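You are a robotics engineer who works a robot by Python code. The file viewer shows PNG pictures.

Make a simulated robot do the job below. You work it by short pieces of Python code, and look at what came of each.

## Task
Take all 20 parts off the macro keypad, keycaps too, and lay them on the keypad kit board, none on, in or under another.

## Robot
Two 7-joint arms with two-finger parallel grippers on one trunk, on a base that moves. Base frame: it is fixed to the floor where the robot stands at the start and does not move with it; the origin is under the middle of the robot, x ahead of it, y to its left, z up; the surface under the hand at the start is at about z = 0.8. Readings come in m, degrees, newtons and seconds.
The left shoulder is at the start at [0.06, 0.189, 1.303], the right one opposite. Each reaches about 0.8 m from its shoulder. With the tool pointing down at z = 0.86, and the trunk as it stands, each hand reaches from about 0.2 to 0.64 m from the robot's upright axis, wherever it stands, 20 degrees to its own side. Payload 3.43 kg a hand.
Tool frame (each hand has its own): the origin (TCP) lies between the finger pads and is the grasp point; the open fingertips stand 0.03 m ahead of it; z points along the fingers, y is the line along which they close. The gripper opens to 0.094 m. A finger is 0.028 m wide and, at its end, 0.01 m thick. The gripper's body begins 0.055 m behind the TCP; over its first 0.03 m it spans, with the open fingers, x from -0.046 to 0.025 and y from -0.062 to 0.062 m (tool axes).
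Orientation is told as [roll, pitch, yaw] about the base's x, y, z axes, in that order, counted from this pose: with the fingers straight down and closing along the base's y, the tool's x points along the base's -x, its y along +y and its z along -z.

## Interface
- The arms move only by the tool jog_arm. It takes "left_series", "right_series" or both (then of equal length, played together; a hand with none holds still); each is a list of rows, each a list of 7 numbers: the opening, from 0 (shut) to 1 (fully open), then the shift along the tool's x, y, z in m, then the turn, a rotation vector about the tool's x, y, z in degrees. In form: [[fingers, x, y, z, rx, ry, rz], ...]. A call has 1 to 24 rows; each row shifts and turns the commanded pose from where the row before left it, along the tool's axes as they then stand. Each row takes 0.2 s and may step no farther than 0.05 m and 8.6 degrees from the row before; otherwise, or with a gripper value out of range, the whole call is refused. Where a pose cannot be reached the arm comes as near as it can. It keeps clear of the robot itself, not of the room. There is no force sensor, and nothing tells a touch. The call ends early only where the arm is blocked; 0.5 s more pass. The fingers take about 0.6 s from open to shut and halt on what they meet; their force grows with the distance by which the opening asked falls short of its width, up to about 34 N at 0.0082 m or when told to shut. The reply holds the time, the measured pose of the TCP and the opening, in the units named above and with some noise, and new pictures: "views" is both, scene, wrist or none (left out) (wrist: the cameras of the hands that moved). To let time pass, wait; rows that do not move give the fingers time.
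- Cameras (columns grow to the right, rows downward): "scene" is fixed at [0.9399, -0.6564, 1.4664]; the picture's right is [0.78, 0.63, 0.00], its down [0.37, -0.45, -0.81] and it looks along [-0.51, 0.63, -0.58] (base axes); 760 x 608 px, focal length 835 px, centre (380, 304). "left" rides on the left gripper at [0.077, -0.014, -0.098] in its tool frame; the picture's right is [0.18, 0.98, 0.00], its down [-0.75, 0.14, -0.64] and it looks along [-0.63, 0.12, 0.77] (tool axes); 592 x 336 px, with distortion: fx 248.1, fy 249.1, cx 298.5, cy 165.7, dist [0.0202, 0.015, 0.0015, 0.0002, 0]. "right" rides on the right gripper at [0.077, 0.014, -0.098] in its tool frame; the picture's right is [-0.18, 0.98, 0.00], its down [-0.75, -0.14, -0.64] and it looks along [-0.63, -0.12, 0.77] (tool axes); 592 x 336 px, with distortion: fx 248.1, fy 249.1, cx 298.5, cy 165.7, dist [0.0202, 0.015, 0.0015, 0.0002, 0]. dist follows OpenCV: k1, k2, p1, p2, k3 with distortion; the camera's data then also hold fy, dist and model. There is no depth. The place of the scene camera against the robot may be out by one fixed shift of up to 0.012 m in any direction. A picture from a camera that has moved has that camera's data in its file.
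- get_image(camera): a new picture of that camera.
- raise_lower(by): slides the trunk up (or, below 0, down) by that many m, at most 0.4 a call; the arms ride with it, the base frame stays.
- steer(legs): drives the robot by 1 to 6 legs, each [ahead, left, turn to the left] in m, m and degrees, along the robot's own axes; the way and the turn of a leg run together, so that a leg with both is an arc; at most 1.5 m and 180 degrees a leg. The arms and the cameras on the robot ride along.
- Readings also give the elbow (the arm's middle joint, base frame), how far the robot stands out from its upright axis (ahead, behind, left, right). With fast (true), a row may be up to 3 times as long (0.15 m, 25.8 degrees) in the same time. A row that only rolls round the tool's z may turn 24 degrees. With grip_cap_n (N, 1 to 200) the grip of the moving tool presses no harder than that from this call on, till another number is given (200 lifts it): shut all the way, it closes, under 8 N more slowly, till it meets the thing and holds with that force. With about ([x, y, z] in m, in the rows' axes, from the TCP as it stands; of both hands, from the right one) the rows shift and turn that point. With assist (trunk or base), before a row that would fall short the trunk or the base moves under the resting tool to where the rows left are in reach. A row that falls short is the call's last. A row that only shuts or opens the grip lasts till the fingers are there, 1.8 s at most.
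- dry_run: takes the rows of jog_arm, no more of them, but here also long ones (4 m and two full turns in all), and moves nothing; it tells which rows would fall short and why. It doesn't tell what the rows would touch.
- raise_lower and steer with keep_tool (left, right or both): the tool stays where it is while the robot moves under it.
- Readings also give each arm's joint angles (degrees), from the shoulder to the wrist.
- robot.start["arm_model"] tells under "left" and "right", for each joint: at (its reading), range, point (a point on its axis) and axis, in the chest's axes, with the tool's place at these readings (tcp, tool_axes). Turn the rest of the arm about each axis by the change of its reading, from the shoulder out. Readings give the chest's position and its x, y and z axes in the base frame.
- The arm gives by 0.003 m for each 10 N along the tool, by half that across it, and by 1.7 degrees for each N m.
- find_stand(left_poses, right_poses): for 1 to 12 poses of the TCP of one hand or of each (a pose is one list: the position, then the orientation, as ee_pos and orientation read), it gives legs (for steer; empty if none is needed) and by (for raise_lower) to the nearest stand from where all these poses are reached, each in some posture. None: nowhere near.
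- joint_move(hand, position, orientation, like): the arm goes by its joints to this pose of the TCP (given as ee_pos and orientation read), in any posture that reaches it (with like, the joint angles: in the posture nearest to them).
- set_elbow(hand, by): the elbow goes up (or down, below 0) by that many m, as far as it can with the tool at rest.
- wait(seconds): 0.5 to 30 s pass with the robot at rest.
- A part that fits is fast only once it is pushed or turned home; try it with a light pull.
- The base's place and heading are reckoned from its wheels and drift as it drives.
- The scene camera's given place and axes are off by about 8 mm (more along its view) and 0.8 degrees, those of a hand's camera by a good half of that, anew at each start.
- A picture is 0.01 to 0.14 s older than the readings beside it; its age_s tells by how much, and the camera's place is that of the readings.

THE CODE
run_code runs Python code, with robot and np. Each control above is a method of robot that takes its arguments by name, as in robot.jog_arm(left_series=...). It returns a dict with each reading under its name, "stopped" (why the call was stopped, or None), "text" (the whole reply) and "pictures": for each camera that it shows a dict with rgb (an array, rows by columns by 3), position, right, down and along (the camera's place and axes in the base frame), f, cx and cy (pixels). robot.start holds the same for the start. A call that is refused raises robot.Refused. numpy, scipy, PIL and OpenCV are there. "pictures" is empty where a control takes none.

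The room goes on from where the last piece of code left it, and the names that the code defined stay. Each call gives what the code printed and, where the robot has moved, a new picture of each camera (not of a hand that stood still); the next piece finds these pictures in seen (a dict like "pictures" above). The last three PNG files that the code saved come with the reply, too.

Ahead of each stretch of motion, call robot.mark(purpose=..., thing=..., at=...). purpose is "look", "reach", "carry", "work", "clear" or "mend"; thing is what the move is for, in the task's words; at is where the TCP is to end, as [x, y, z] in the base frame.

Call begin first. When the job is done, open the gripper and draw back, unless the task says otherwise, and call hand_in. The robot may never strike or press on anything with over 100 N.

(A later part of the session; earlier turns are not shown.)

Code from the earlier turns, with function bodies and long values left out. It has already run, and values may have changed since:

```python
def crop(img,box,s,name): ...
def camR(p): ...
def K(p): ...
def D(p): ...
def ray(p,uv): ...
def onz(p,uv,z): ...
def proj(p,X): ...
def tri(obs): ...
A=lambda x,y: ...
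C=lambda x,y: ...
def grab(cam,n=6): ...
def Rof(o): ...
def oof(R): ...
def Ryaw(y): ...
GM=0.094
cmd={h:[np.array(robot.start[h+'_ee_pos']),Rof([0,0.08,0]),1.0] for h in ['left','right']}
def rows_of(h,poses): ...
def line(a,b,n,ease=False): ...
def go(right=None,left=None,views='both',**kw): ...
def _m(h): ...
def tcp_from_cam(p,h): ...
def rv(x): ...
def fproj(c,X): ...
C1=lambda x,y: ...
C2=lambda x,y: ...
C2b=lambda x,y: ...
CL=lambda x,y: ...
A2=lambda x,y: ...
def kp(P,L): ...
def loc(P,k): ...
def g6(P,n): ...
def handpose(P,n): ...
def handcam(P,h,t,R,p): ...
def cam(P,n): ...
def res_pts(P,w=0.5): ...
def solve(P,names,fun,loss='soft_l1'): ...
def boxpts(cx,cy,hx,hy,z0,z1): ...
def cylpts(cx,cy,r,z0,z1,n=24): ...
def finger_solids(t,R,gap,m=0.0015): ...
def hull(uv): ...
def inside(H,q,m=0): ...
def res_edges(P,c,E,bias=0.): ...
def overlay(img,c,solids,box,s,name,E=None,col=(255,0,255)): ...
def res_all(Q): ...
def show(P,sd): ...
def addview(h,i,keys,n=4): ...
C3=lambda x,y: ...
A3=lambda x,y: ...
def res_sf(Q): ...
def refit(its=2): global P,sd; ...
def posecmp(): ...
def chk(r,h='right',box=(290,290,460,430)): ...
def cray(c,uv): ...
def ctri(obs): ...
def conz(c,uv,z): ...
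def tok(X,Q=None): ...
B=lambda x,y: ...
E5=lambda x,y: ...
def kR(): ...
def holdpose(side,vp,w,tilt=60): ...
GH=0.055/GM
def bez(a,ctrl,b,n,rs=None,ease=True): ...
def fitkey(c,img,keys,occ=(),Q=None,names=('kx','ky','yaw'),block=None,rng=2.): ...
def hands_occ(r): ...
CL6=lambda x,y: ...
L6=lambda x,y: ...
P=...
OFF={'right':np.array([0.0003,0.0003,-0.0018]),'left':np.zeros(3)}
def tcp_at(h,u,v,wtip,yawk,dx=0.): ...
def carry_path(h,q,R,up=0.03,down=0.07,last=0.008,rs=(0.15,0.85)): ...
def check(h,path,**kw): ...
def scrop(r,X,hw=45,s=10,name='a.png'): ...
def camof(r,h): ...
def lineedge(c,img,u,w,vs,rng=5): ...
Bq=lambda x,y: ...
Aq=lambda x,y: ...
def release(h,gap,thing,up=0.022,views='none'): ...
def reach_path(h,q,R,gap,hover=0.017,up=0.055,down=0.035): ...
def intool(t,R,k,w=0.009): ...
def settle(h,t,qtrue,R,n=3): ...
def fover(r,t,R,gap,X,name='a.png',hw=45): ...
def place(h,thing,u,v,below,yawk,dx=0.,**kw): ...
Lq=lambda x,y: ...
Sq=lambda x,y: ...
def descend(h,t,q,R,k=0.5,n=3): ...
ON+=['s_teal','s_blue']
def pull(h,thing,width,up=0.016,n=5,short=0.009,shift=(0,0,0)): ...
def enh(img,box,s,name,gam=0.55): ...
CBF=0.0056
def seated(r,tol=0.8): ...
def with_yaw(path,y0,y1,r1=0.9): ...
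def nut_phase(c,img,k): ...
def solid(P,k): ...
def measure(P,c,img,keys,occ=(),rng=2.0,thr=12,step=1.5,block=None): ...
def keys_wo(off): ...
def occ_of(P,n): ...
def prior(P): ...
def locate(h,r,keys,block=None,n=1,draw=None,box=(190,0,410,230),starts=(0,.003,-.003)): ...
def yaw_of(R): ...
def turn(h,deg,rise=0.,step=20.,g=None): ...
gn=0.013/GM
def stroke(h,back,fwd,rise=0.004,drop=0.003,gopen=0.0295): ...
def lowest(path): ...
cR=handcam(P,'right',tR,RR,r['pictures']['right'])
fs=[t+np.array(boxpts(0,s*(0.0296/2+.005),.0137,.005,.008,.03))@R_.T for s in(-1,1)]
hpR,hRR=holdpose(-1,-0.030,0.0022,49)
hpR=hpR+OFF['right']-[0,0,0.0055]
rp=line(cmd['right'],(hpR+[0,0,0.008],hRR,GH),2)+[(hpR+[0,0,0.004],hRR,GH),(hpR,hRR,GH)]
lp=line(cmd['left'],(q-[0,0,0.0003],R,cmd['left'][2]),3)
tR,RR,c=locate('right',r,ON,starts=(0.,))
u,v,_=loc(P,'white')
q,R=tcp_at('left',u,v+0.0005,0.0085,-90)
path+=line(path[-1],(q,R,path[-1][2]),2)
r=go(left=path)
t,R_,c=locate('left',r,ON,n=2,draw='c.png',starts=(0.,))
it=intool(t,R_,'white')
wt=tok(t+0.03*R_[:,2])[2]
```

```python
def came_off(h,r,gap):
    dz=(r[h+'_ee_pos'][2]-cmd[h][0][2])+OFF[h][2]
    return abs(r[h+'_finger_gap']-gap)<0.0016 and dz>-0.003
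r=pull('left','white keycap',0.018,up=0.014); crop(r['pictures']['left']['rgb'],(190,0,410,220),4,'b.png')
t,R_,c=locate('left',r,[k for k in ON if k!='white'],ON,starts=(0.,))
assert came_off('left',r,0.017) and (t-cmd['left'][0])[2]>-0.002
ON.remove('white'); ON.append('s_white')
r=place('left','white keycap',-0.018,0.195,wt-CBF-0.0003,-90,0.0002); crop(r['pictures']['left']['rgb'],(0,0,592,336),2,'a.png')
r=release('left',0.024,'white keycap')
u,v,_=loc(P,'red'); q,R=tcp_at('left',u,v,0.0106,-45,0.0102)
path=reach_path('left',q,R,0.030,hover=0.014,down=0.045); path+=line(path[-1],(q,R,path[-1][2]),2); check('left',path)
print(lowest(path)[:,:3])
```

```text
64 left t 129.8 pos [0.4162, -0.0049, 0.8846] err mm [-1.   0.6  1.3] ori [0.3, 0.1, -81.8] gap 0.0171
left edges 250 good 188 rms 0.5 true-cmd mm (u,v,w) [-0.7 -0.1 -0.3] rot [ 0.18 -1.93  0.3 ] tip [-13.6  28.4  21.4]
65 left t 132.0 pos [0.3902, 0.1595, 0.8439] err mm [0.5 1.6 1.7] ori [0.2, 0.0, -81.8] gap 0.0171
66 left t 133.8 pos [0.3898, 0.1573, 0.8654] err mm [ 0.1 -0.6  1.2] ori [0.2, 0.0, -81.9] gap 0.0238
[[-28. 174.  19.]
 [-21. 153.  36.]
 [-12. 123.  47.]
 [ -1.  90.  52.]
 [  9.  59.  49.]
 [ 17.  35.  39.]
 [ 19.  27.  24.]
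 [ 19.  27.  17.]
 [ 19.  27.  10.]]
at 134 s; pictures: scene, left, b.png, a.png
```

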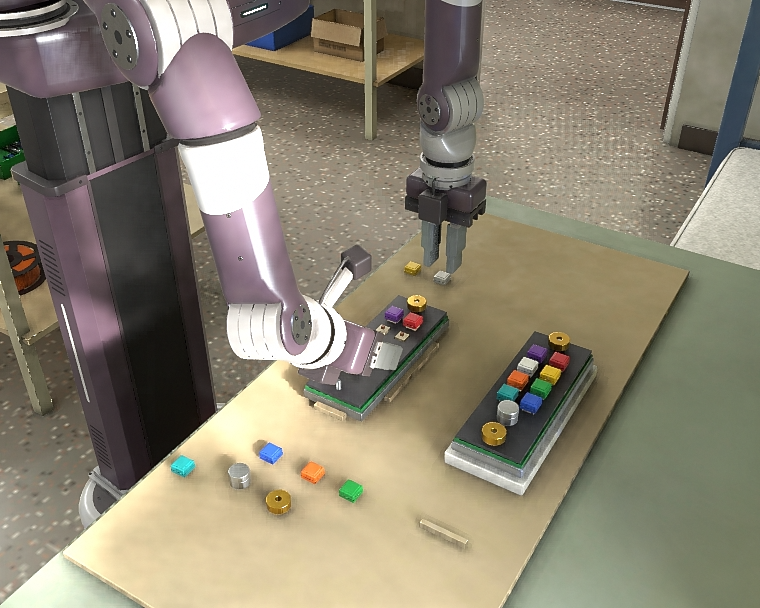

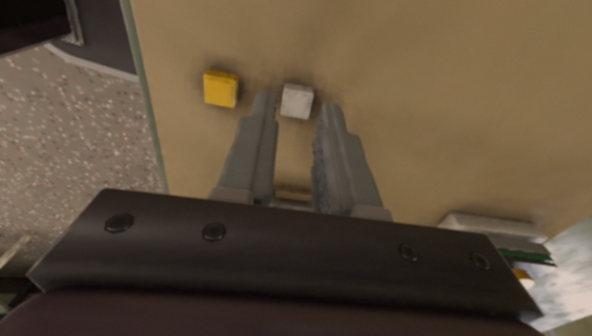

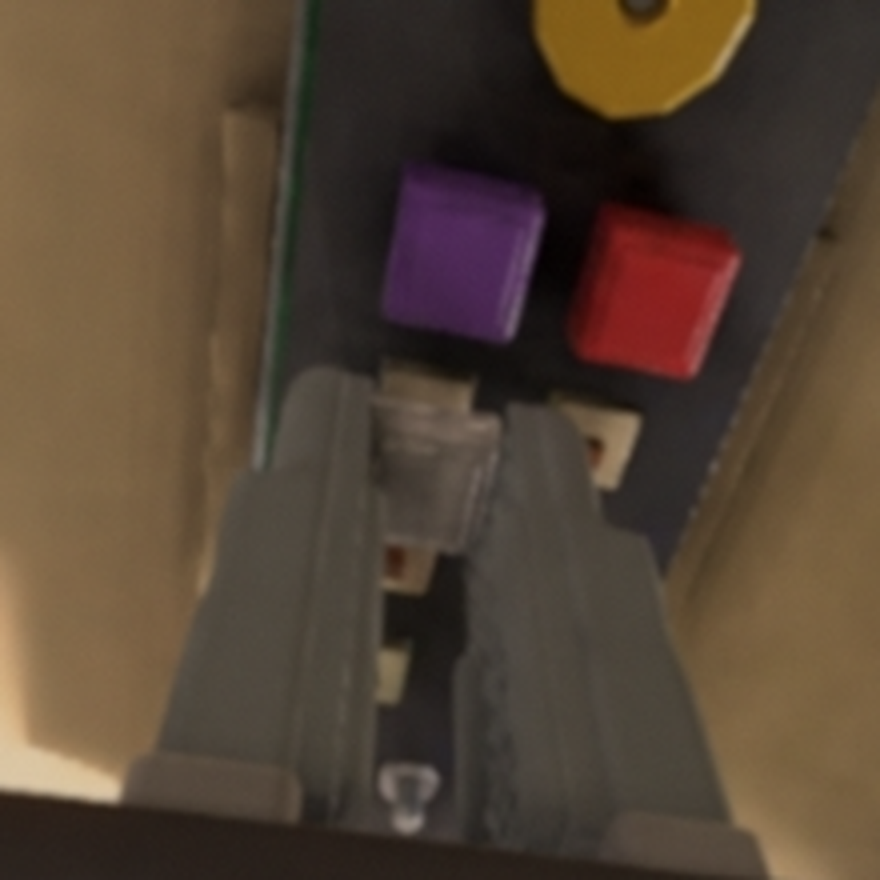

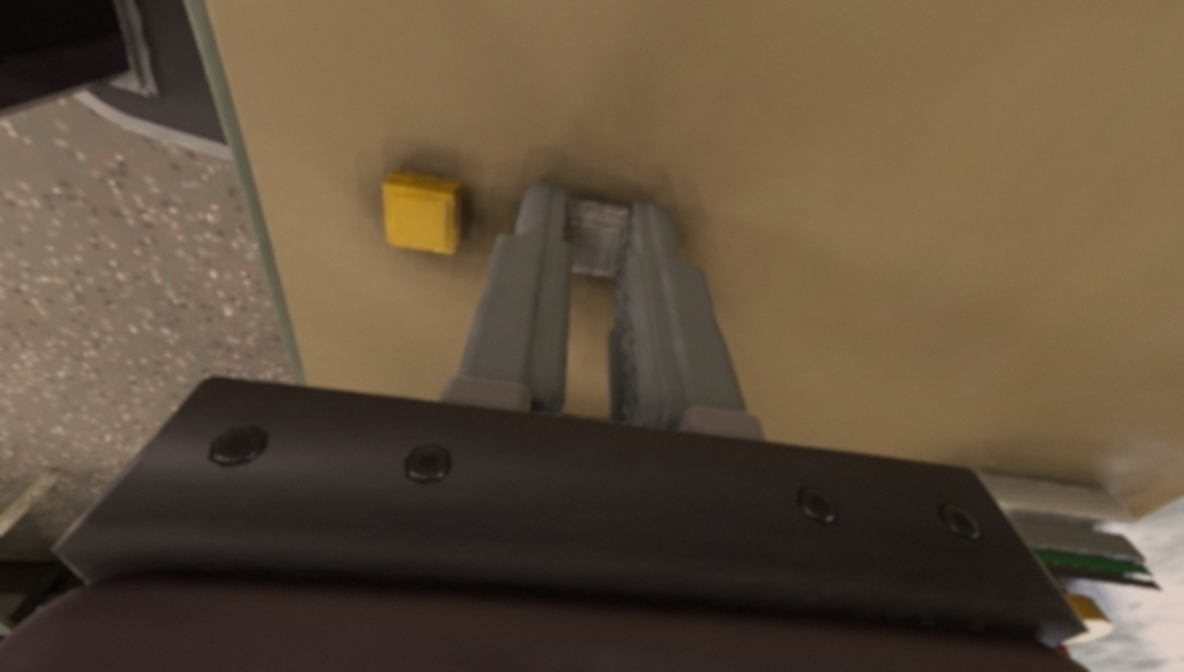

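```python
robot.mark(purpose='reach',thing='red keycap',at=q.tolist())
r=go(left=path)
t,R_,c=locate('left',r,ON,n=2,draw='c.png',starts=(0.,)); it=intool(t,R_,'red'); print('in tool',it); wt=tok(t+0.03*R_[:,2])[2]
assert abs(it[1])<1.5 and 8<it[0]<11.5 and it[2]<32.8
r=pull('left','red keycap',0.022,up=0.014); print(r['right_ee_pos'])
crop(r['pictures']['left']['rgb'],(190,0,410,220),4,'b.png'); scrop(r,kp(P,[0,v,0.01]),60,8)
```

```text
67 left t 136.0 pos [0.4492, 0.018, 0.8707] err mm [ 1.  -0.1 -0.7] ori [0.1, -0.1, -37.1] gap 0.0301
left edges 345 good 305 rms 0.37 true-cmd mm (u,v,w) [ 0.  -0.4  0.4] rot [-0.23 -0.55 -0.06] tip [20.4 47.  10.2]
in tool [11.   1.  31.1]
68 left t 138.0 pos [0.4479, 0.0178, 0.8857] err mm [-0.3 -0.3  0.3] ori [0.1, -0.1, -37.1] gap 0.0237
[0.4429, -0.0746, 0.8637]
at 138 s; pictures: scene, left, c.png, b.png, a.png
```

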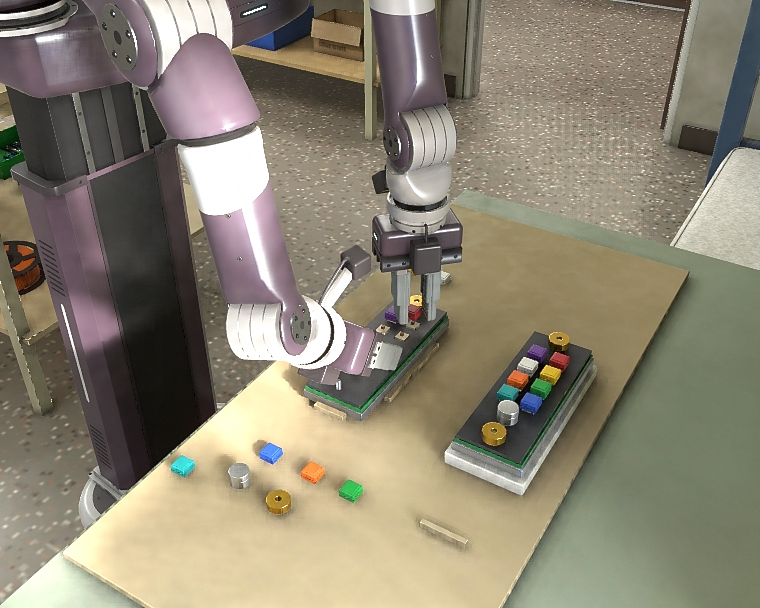

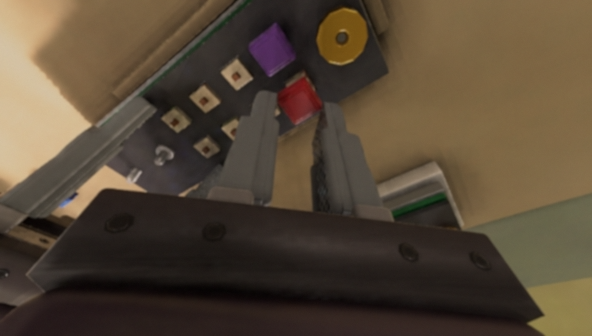

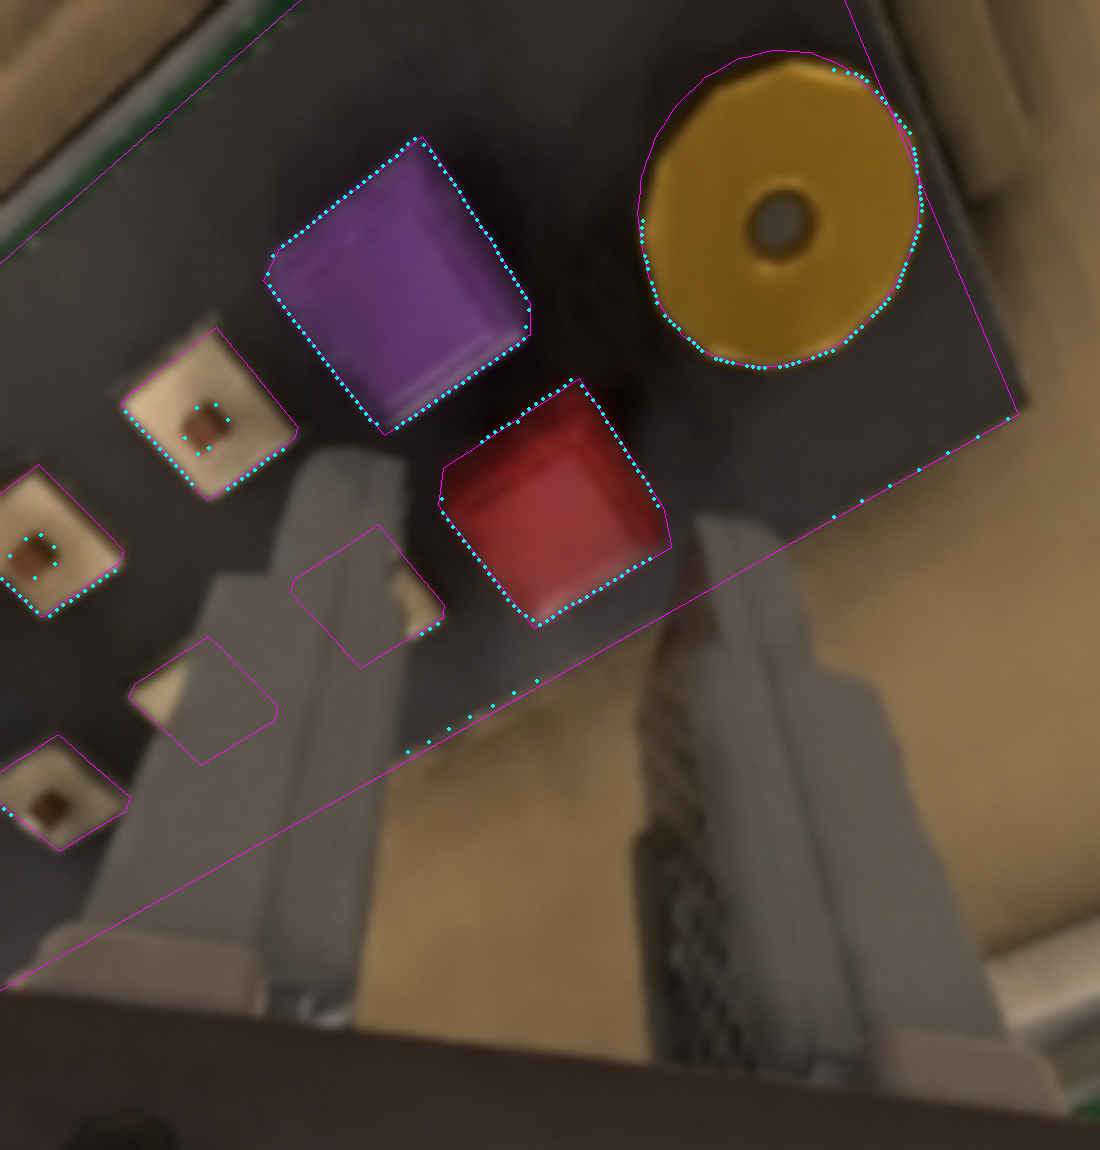

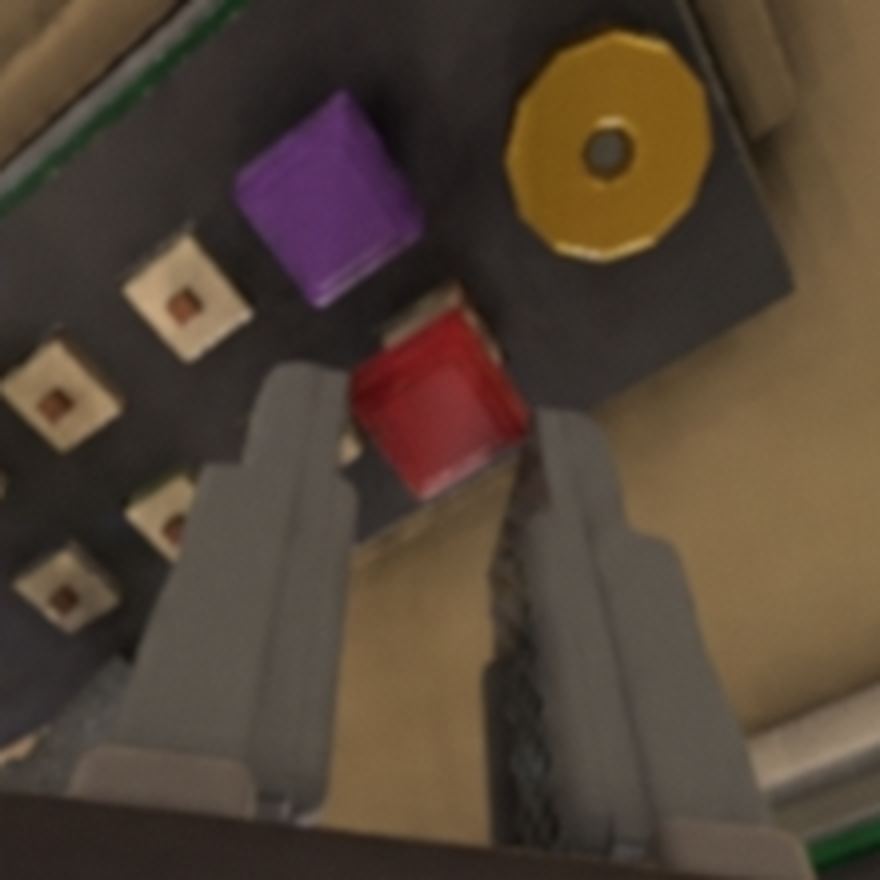

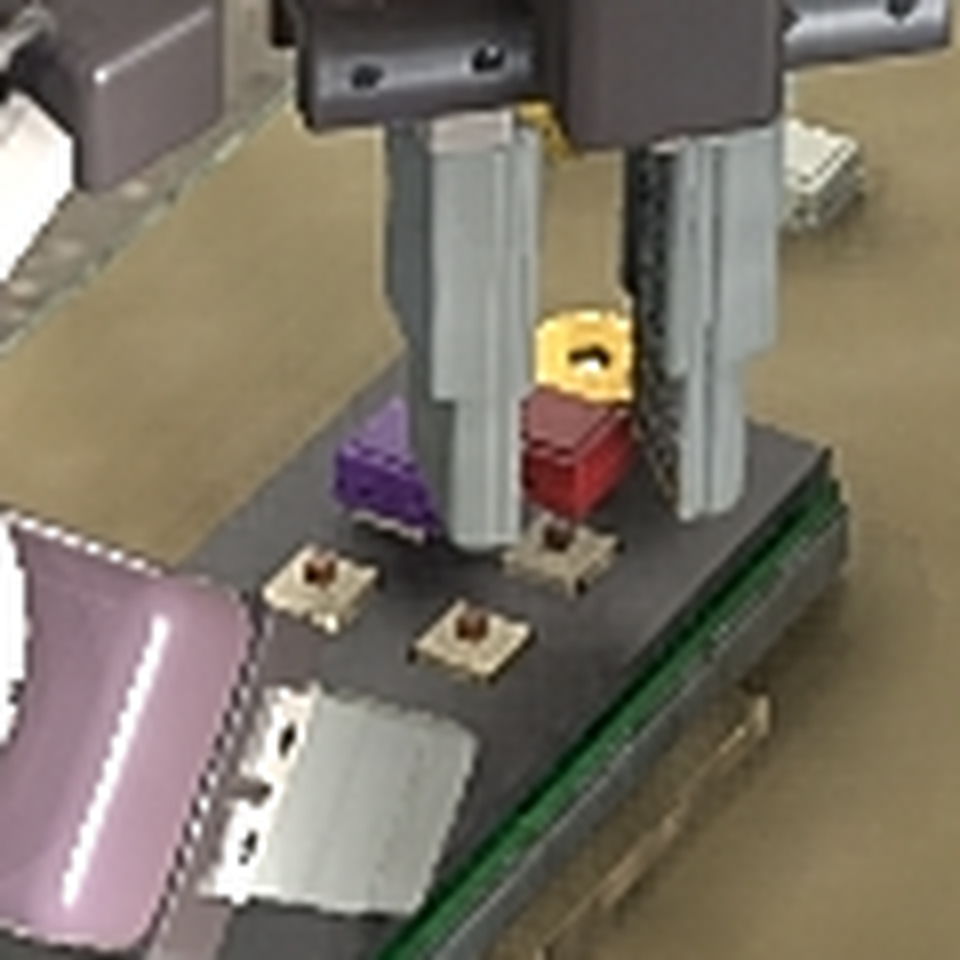

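```python
ON.remove('red'); ON.append('s_red')
r=place('left','red keycap',0.028,0.195,wt-CBF-0.0003,-45,0.0108,up=0.04)
r=release('left',0.030,'red keycap')
u,v,_=loc(P,'purple'); q,R=tcp_at('left',u,v+0.0003,0.0085,-90)
path=reach_path('left',q,R,0.023,hover=0.015,down=0.045); path+=line(path[-1],(q,R,path[-1][2]),2); check('left',path)
print(lowest(path)[:,:3])
robot.mark(purpose='reach',thing='purple keycap',at=q.tolist())
r=go(left=path)
t,R_,c=locate('left',r,ON,n=2,draw='c.png',starts=(0.,)); it=intool(t,R_,'purple'); print('in tool',it); wt=tok(t+0.03*R_[:,2])[2]
assert abs(it[1])<1.5 and abs(it[0])<3 and it[2]<32
r=pull('left','purple keycap',0.018,up=0.014); crop(r['pictures']['left']['rgb'],(190,0,410,220),4,'b.png'); scrop(r,kp(P,[0,v,0.01]),60,8)
```

```text
69 left t 140.0 pos [0.4439, 0.1571, 0.8454] err mm [ 0.1 -0.8  1.7] ori [0.2, -0.2, -37.1] gap 0.0237
70 left t 141.6 pos [0.4433, 0.1578, 0.8659] err mm [-0.5 -0.1  0.2] ori [0.2, -0.3, -37.1] gap 0.0299
[[ 31. 163.  20.]
 [ 22. 147.  37.]
 [ 11. 121.  48.]
 [ -2.  93.  52.]
 [-14.  66.  48.]
 [-23.  47.  38.]
 [-25.  41.  23.]
 [-25.  41.  15.]
 [-25.  41.   8.]]
71 left t 143.7 pos [0.4137, 0.0189, 0.8688] err mm [ 0.2 -1.9 -0.5] ori [0.3, -0.1, -81.9] gap 0.0236
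left edges 179 good 146 rms 0.44 true-cmd mm (u,v,w) [-0.7 -0.8 -0.8] rot [-0.55 -1.66 -0.05] tip [-13.7  53.9   6.9]
in tool [ 1.5  0.4 27.9]
72 left t 145.6 pos [0.4128, 0.022, 0.8828] err mm [-0.7  1.2 -0.5] ori [0.3, -0.1, -81.9] gap 0.0175
at 146 s; pictures: scene, left, c.png, b.png, a.png
```

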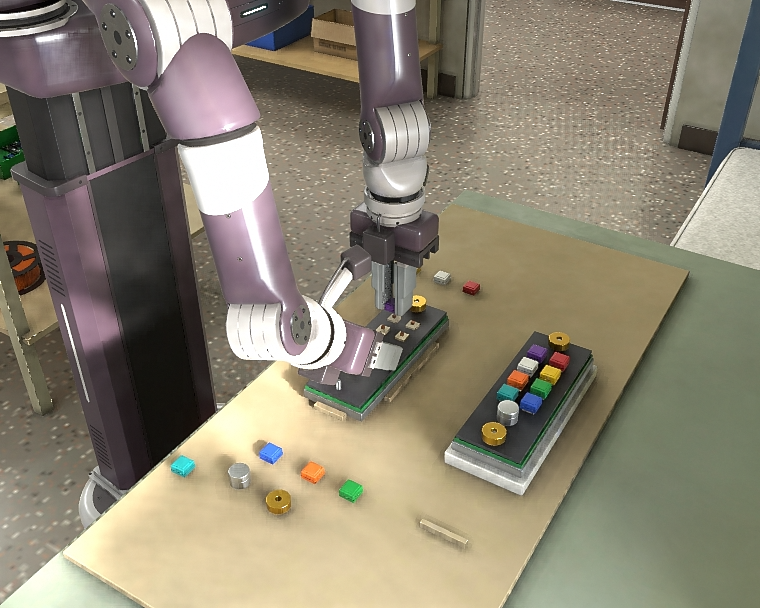

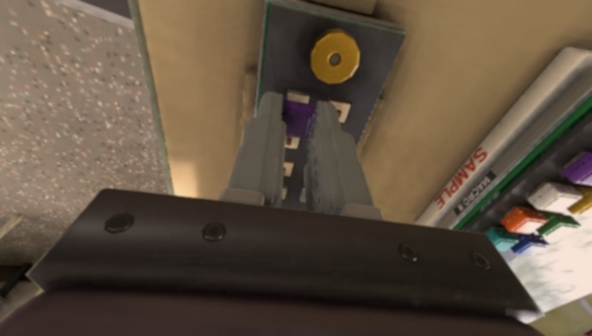

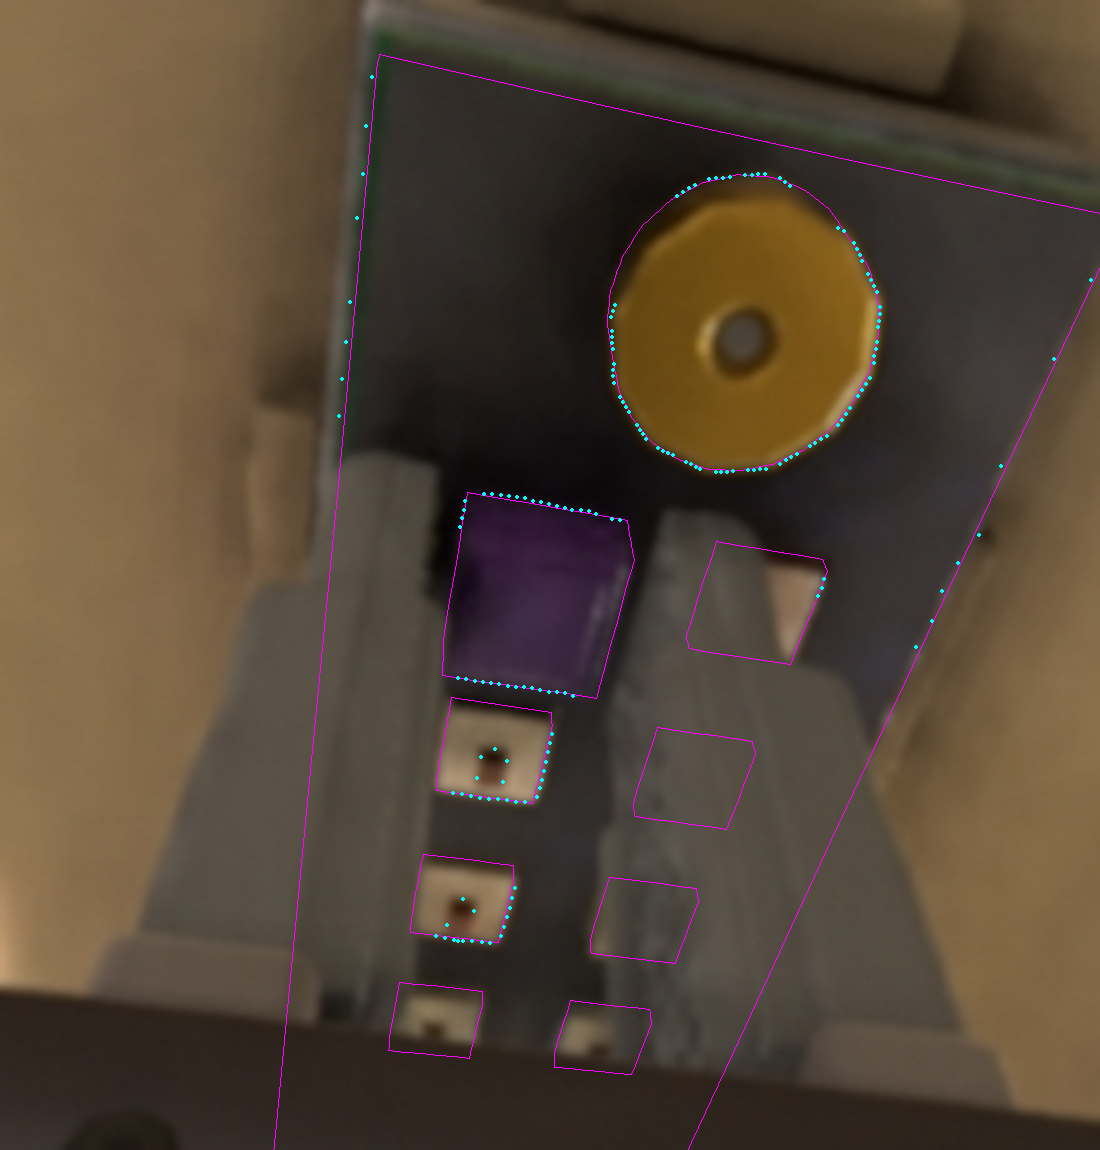

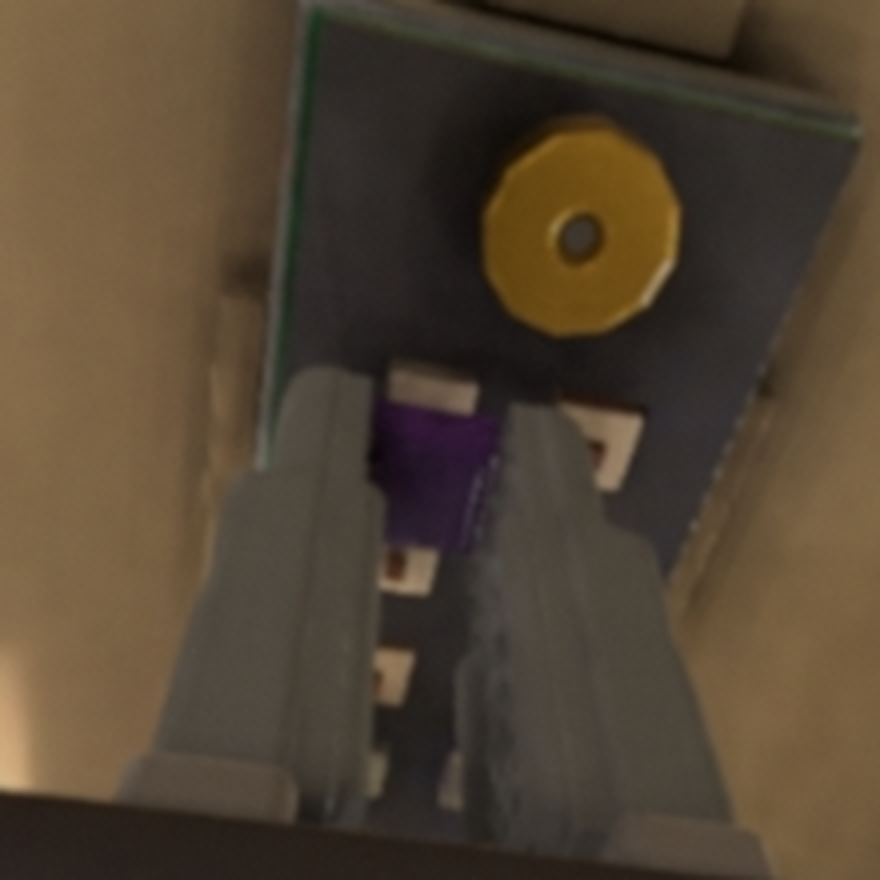

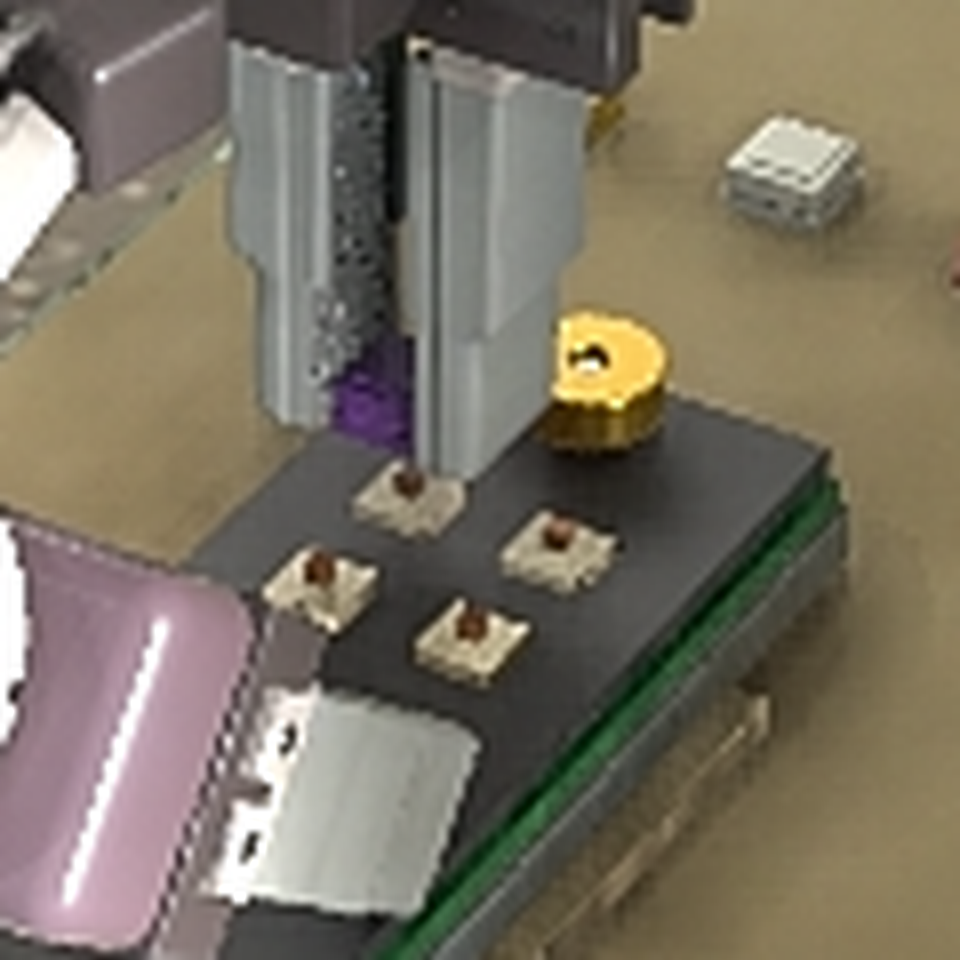

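```python
ON.remove('purple'); ON.append('s_purple')
r=place('left','purple keycap',0.074,0.195,0.0082-CBF-0.0003,-90,0.001,up=0.04)
r=release('left',0.024,'purple keycap')
Y0=-195; u,v,_=loc(P,'nutL'); q,R=tcp_at('left',u,v,0.0080,Y0)
a=cmd['left']; b=(q+[0,0,0.015],R,0.030/GM)
path=with_yaw(bez(a,[a[0]+[0,0,0.055],b[0]+[0,0,0.04]],b,7),-90,Y0,0.95)+line(b,(q,R,b[2]),2)
st=[(q,Ryaw(np.degrees(P['yaw'])+y),.2) for y in np.linspace(Y0,Y0+330,5)]
check('left',path+st); print(lowest(path)[:,:3])
robot.mark(purpose='reach',thing='left thumb nut',at=q.tolist())
r=go(left=path,fast=True); print(r['left_joint angles'])
t,R_,c=locate('left',r,ON,n=2,draw='c.png',starts=(0.,.002)); it=intool(t,R_,'nutL'); print('in tool',it)
fover(r,t,R_,0.030,kp(P,[u,v,0.01]))
```

```text
73 left t 147.6 pos [0.4816, 0.1703, 0.8431] err mm [0.7 0.5 1.5] ori [0.3, -0.1, -81.9] gap 0.0175
74 left t 149.1 pos [0.4804, 0.1717, 0.8627] err mm [-0.5  1.9 -0.9] ori [0.3, -0.1, -81.9] gap 0.0233
[[ 56. 180.  17.]
 [ 44. 172.  33.]
 [ 28. 157.  44.]
 [ 12. 138.  48.]
 [ -1. 121.  46.]
 [-10. 108.  36.]
 [-10. 106.  22.]
 [-10. 106.  15.]
 [-10. 106.   7.]]
75 left t 151.3 pos [0.4203, 0.0542, 0.8668] err mm [-2.  -0.5 -2. ] ori [-0.2, 0.4, 173.0] gap 0.0292
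[-20.6, 60.9, 33.0, 74.5, -1.7, 11.1, -164.8]
left edges 309 good 259 rms 0.38 true-cmd mm (u,v,w) [-0.8 -0.7 -0.7] rot [ 0.15 -0.51  0.13] tip [-1.  86.8  6.5]
in tool [ 0.6 -1.5 27.5]
at 151 s; pictures: scene, left, c.png, a.png
```

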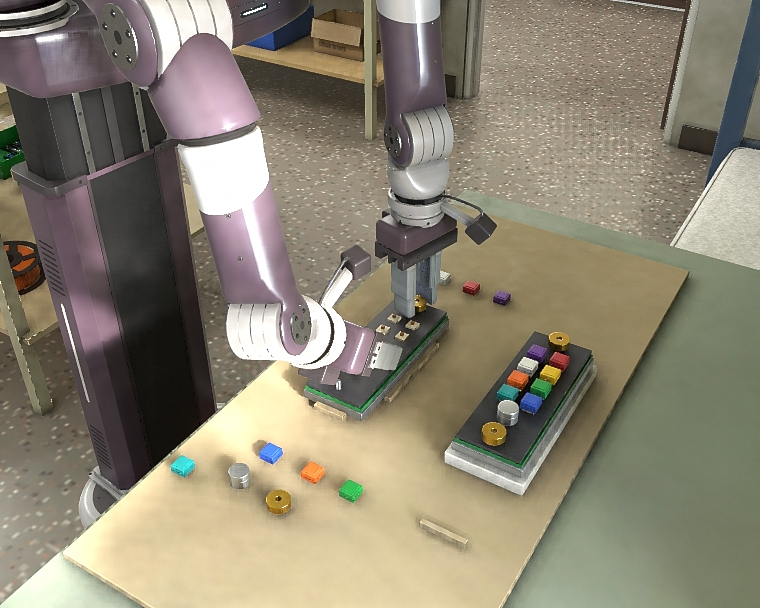

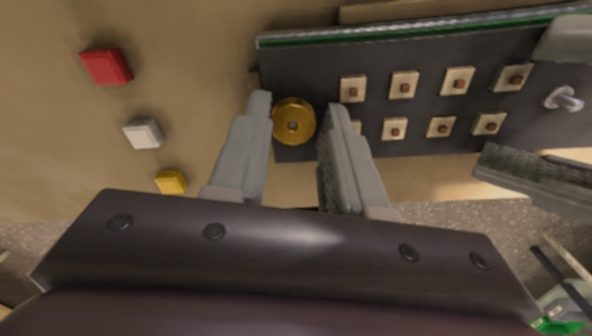

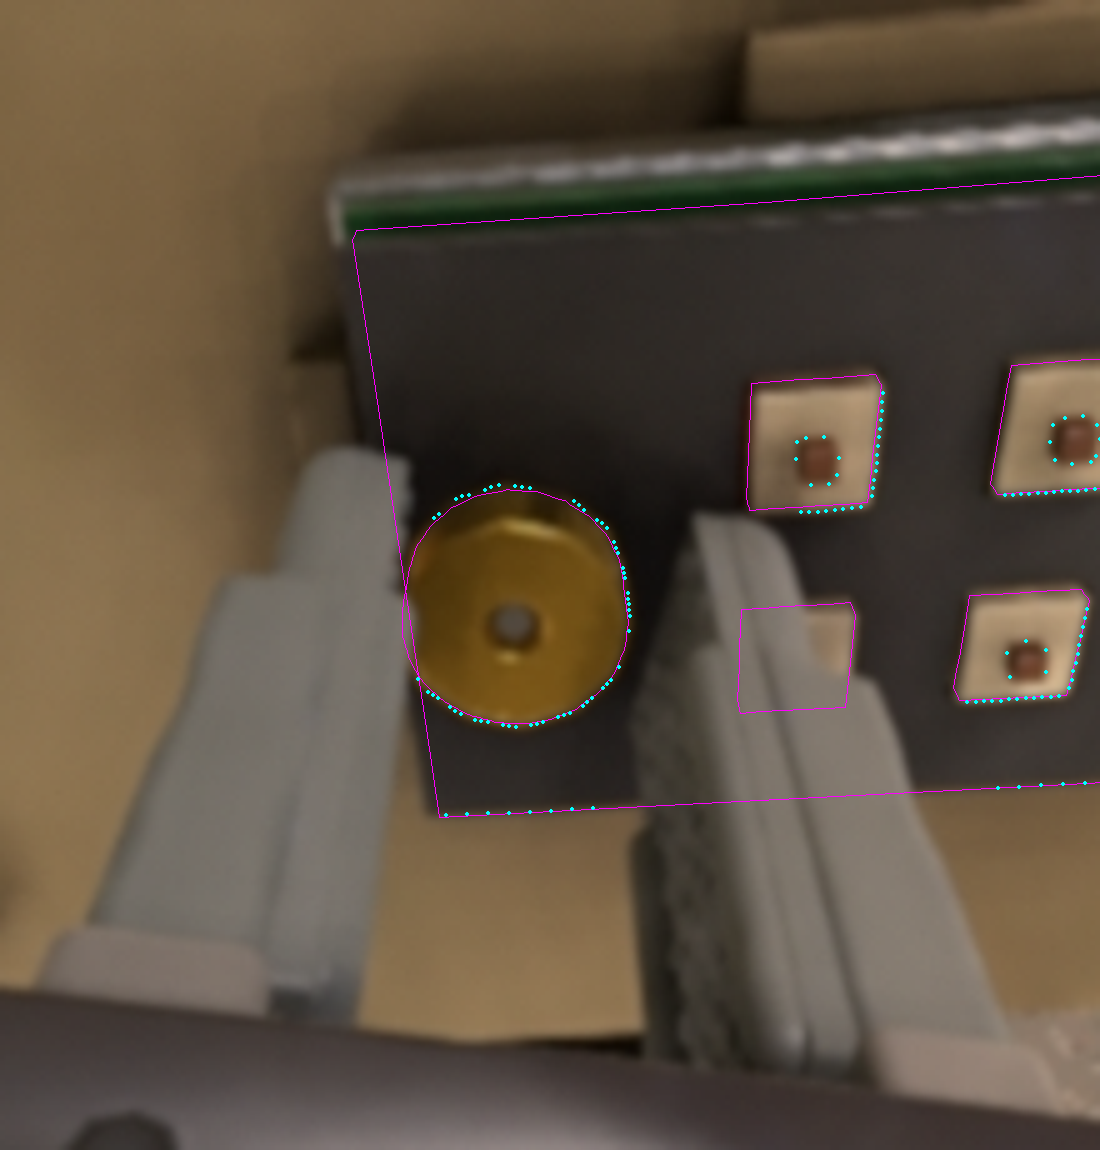

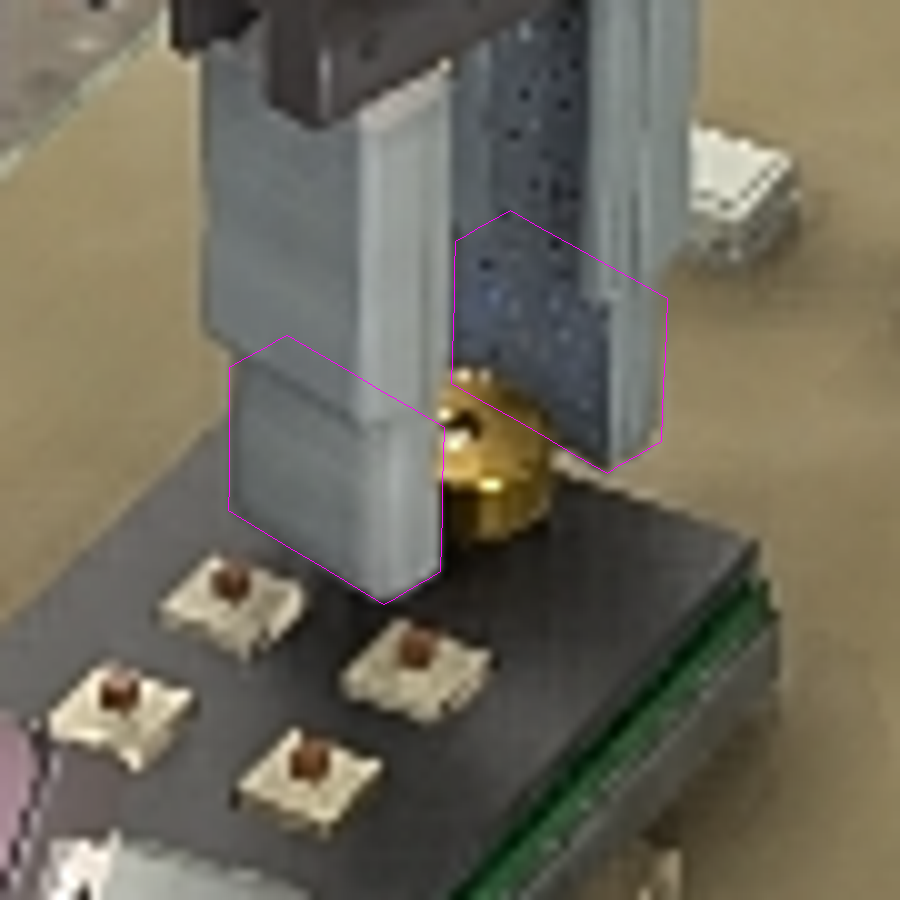

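```python
p,R,g=cmd['left']; p=p+R@[0.0006,-0.0015,-0.0018]
robot.mark(purpose='work',thing='left thumb nut: unscrew it',at=p.tolist())
r=go(left=[(p,R,g),(p,R,gn)],views='none')
r=go(left=turn('left',330,0.001,23.8)); print(r['left_joint angles'])
KS=[k for k in ON if k!='nutL']
t2,R2,c=locate('left',r,KS,ON,starts=(0.,)); crop(r['pictures']['left']['rgb'],(230,60,360,190),7,'b.png')
def stroke(h,back,fwd,rise=0.004,drop=0.003,gopen=0.0295):
    p,R,g=cmd[h]; go_=gopen/GM; p1=p-[0,0,drop]
    w=[(p1,Q,gg) for _,Q,gg in turn(h,-back,0,23.8,go_)]
    go(**{h:([(p1,R,g)] if drop else [])+[(p1,R,go_)]+w+[(p1,w[-1][1],gn)]},views='none')
    r=go(**{h:turn(h,fwd,rise,23.8)}); print(r[h+'_joint angles'][-1]); return r
assert 0.021<r['left_finger_gap']<0.025 and np.abs(intool(t2,R2,'nutL')[:2]).max()<1.6
for rise in (0.0008,0.0008,0.0035):
    r=stroke('left',330,330,drop=0,rise=rise)
    t2,R2,c=locate('left',r,KS,ON,starts=(0.,))
    assert 0.021<r['left_finger_gap']<0.025
crop(r['pictures']['left']['rgb'],(230,60,360,190),7,'c.png'); scrop(r,kp(P,[u,v,0.01]))
```

```text
76 left t 151.9 pos [0.4224, 0.0564, 0.8708] err mm [-0.7  0.3  0.2] ori [-0.2, 0.3, 172.9] gap 0.0228
77 left t 155.1 pos [0.4215, 0.0562, 0.87] err mm [-1.6  0.1 -1.6] ori [-0.1, 0.0, 142.9] gap 0.0225
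[-20.2, 58.4, 37.4, 71.3, -0.5, 12.9, 163.7]
left edges 288 good 250 rms 0.3 true-cmd mm (u,v,w) [-0.5 -0.3 -0.3] rot [ 0.24 -0.2  -0.18] tip [ 0.  88.6  9.7]
78 left t 159.3 pos [0.4228, 0.0554, 0.8721] err mm [-0.3 -0.7  0.5] ori [-0.4, 0.3, 172.8] gap 0.0231
79 left t 162.7 pos [0.4226, 0.0536, 0.8728] err mm [-0.5 -2.5  0.4] ori [0.0, 0.2, 142.9] gap 0.023
163.1
left edges 277 good 238 rms 0.3 true-cmd mm (u,v,w) [ 0.1 -0.9  1.4] rot [ 0.22 -0.26 -0.36] tip [ 0.7 87.9 12.2]
80 left t 166.8 pos [0.4224, 0.0538, 0.8733] err mm [-0.7 -2.3  0.9] ori [-0.1, 0.2, 172.9] gap 0.0241
81 left t 170.1 pos [0.4223, 0.055, 0.8756] err mm [-0.8 -1.1  2.4] ori [0.0, 0.1, 143.2] gap 0.0241
163.8
left edges 268 good 228 rms 0.29 true-cmd mm (u,v,w) [-0.1 -0.7  1.9] rot [ 0.19 -0.23 -0.01] tip [ 0.5 88.1 13.5]
82 left t 174.2 pos [0.4224, 0.0552, 0.876] err mm [-0.7 -0.9  2.8] ori [-0.2, 0.2, 172.8] gap 0.0224
83 left t 177.4 pos [0.4232, 0.055, 0.8766] err mm [ 0.1 -1.1 -0.1] ori [-0.1, -0.1, 142.9] gap 0.0223
163.8
left edges 266 good 229 rms 0.31 true-cmd mm (u,v,w) [-0.1 -0.8 -0.5] rot [ 0.15 -0.03 -0.26] tip [ 0.4 88.1 14.6]
at 177 s; pictures: scene, left, b.png, c.png, a.png
```

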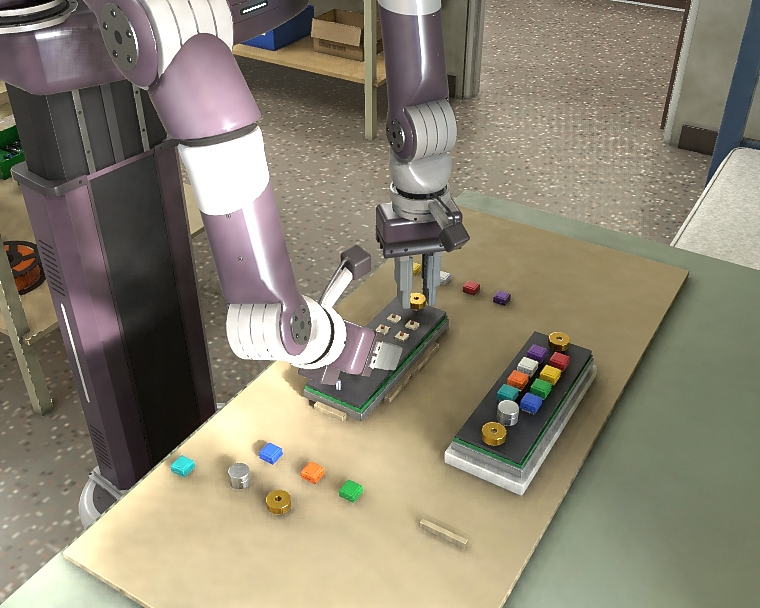

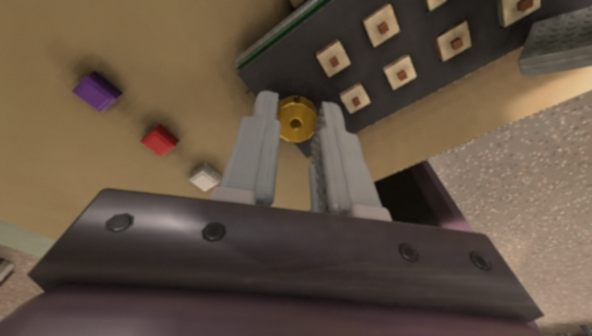

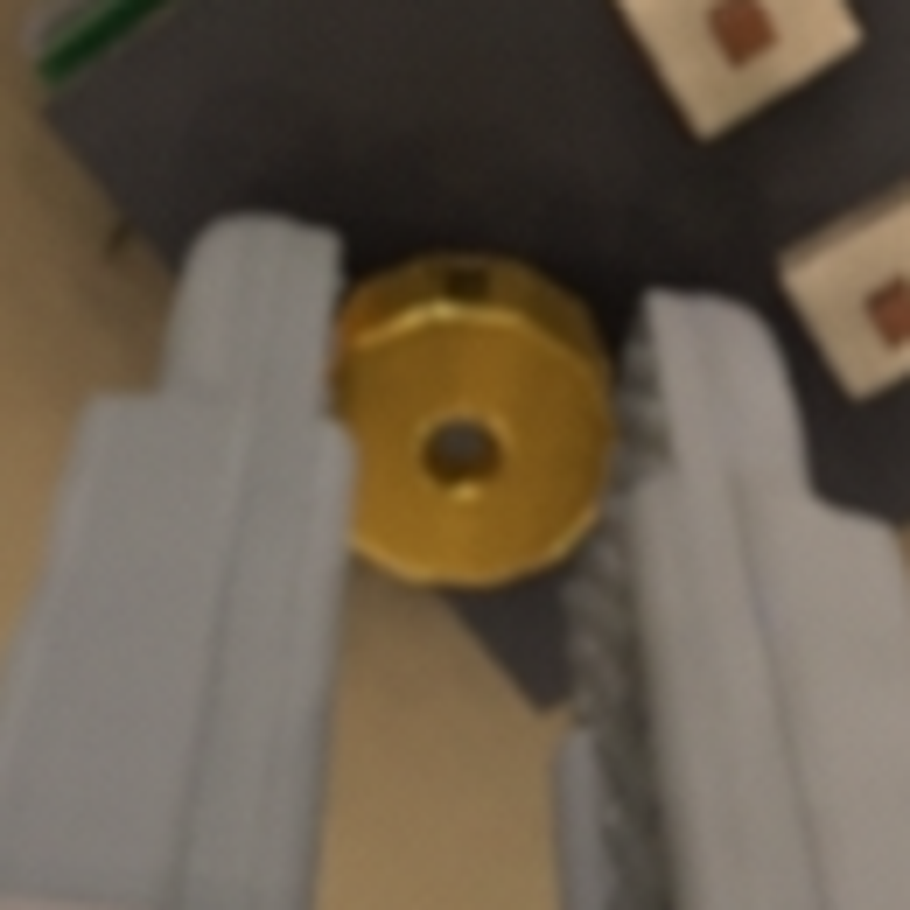

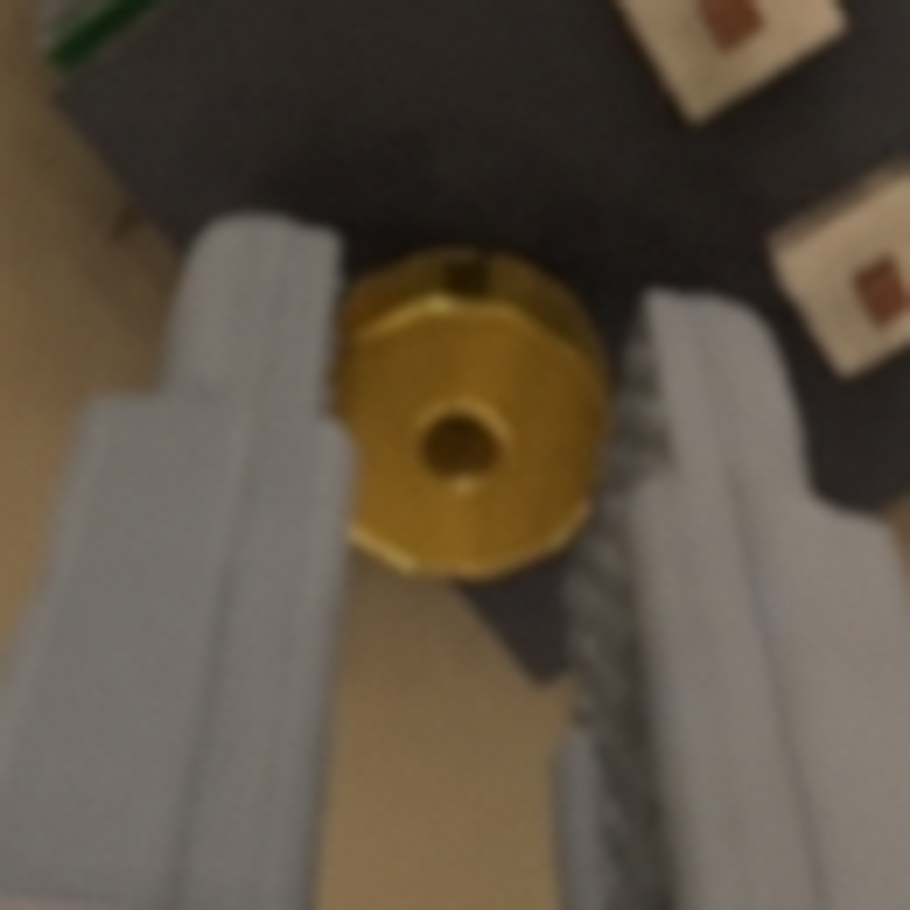

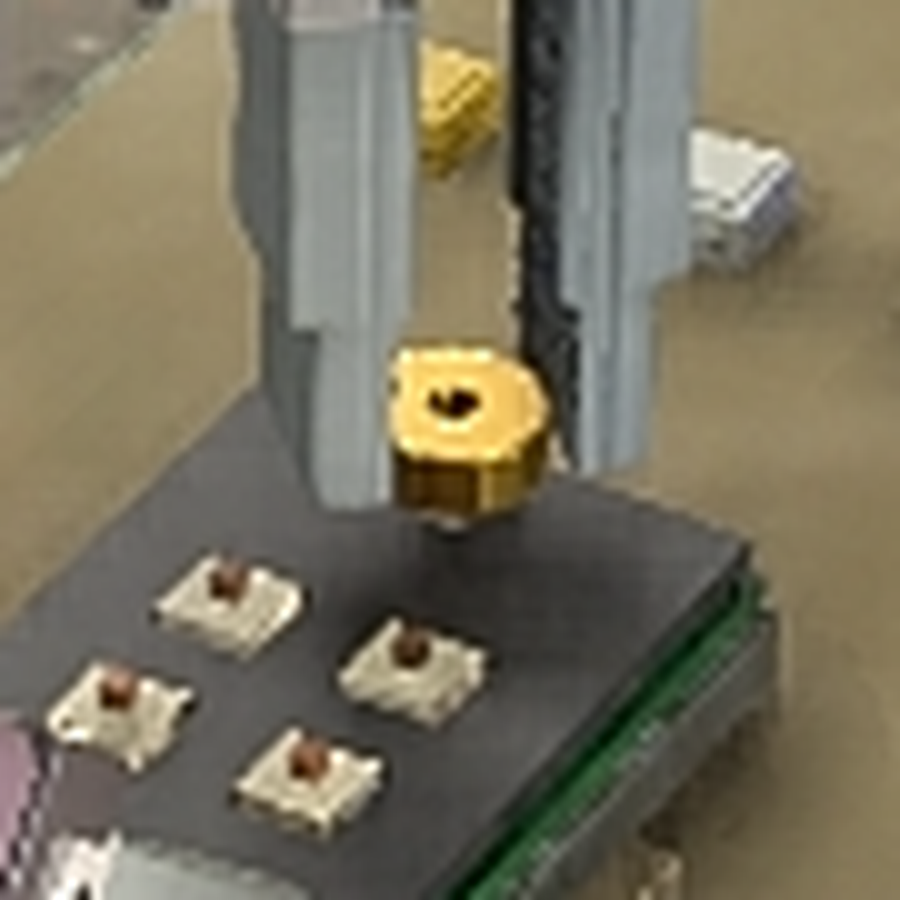

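```python
r=stroke('left',300,300,drop=0.003,rise=0.005)
t2,R2,c=locate('left',r,KS,ON,starts=(0.,))
crop(r['pictures']['left']['rgb'],(230,60,360,190),7,'c.png'); scrop(r,kp(P,[u,v,0.01]))
```

```text
84 left t 181.5 pos [0.4222, 0.0556, 0.8755] err mm [-0.9 -0.5  1.8] ori [-0.3, 0.2, -156.9] gap 0.0239
85 left t 184.5 pos [0.4239, 0.056, 0.8803] err mm [ 0.8 -0.1  1.6] ori [-0.1, 0.1, 143.2] gap 0.0239
163.2
left edges 257 good 226 rms 0.31 true-cmd mm (u,v,w) [ 0.5 -0.4  2. ] rot [ 0.13 -0.02 -0.16] tip [ 1.  88.4 19.1]
at 185 s; pictures: scene, left, c.png, a.png
```

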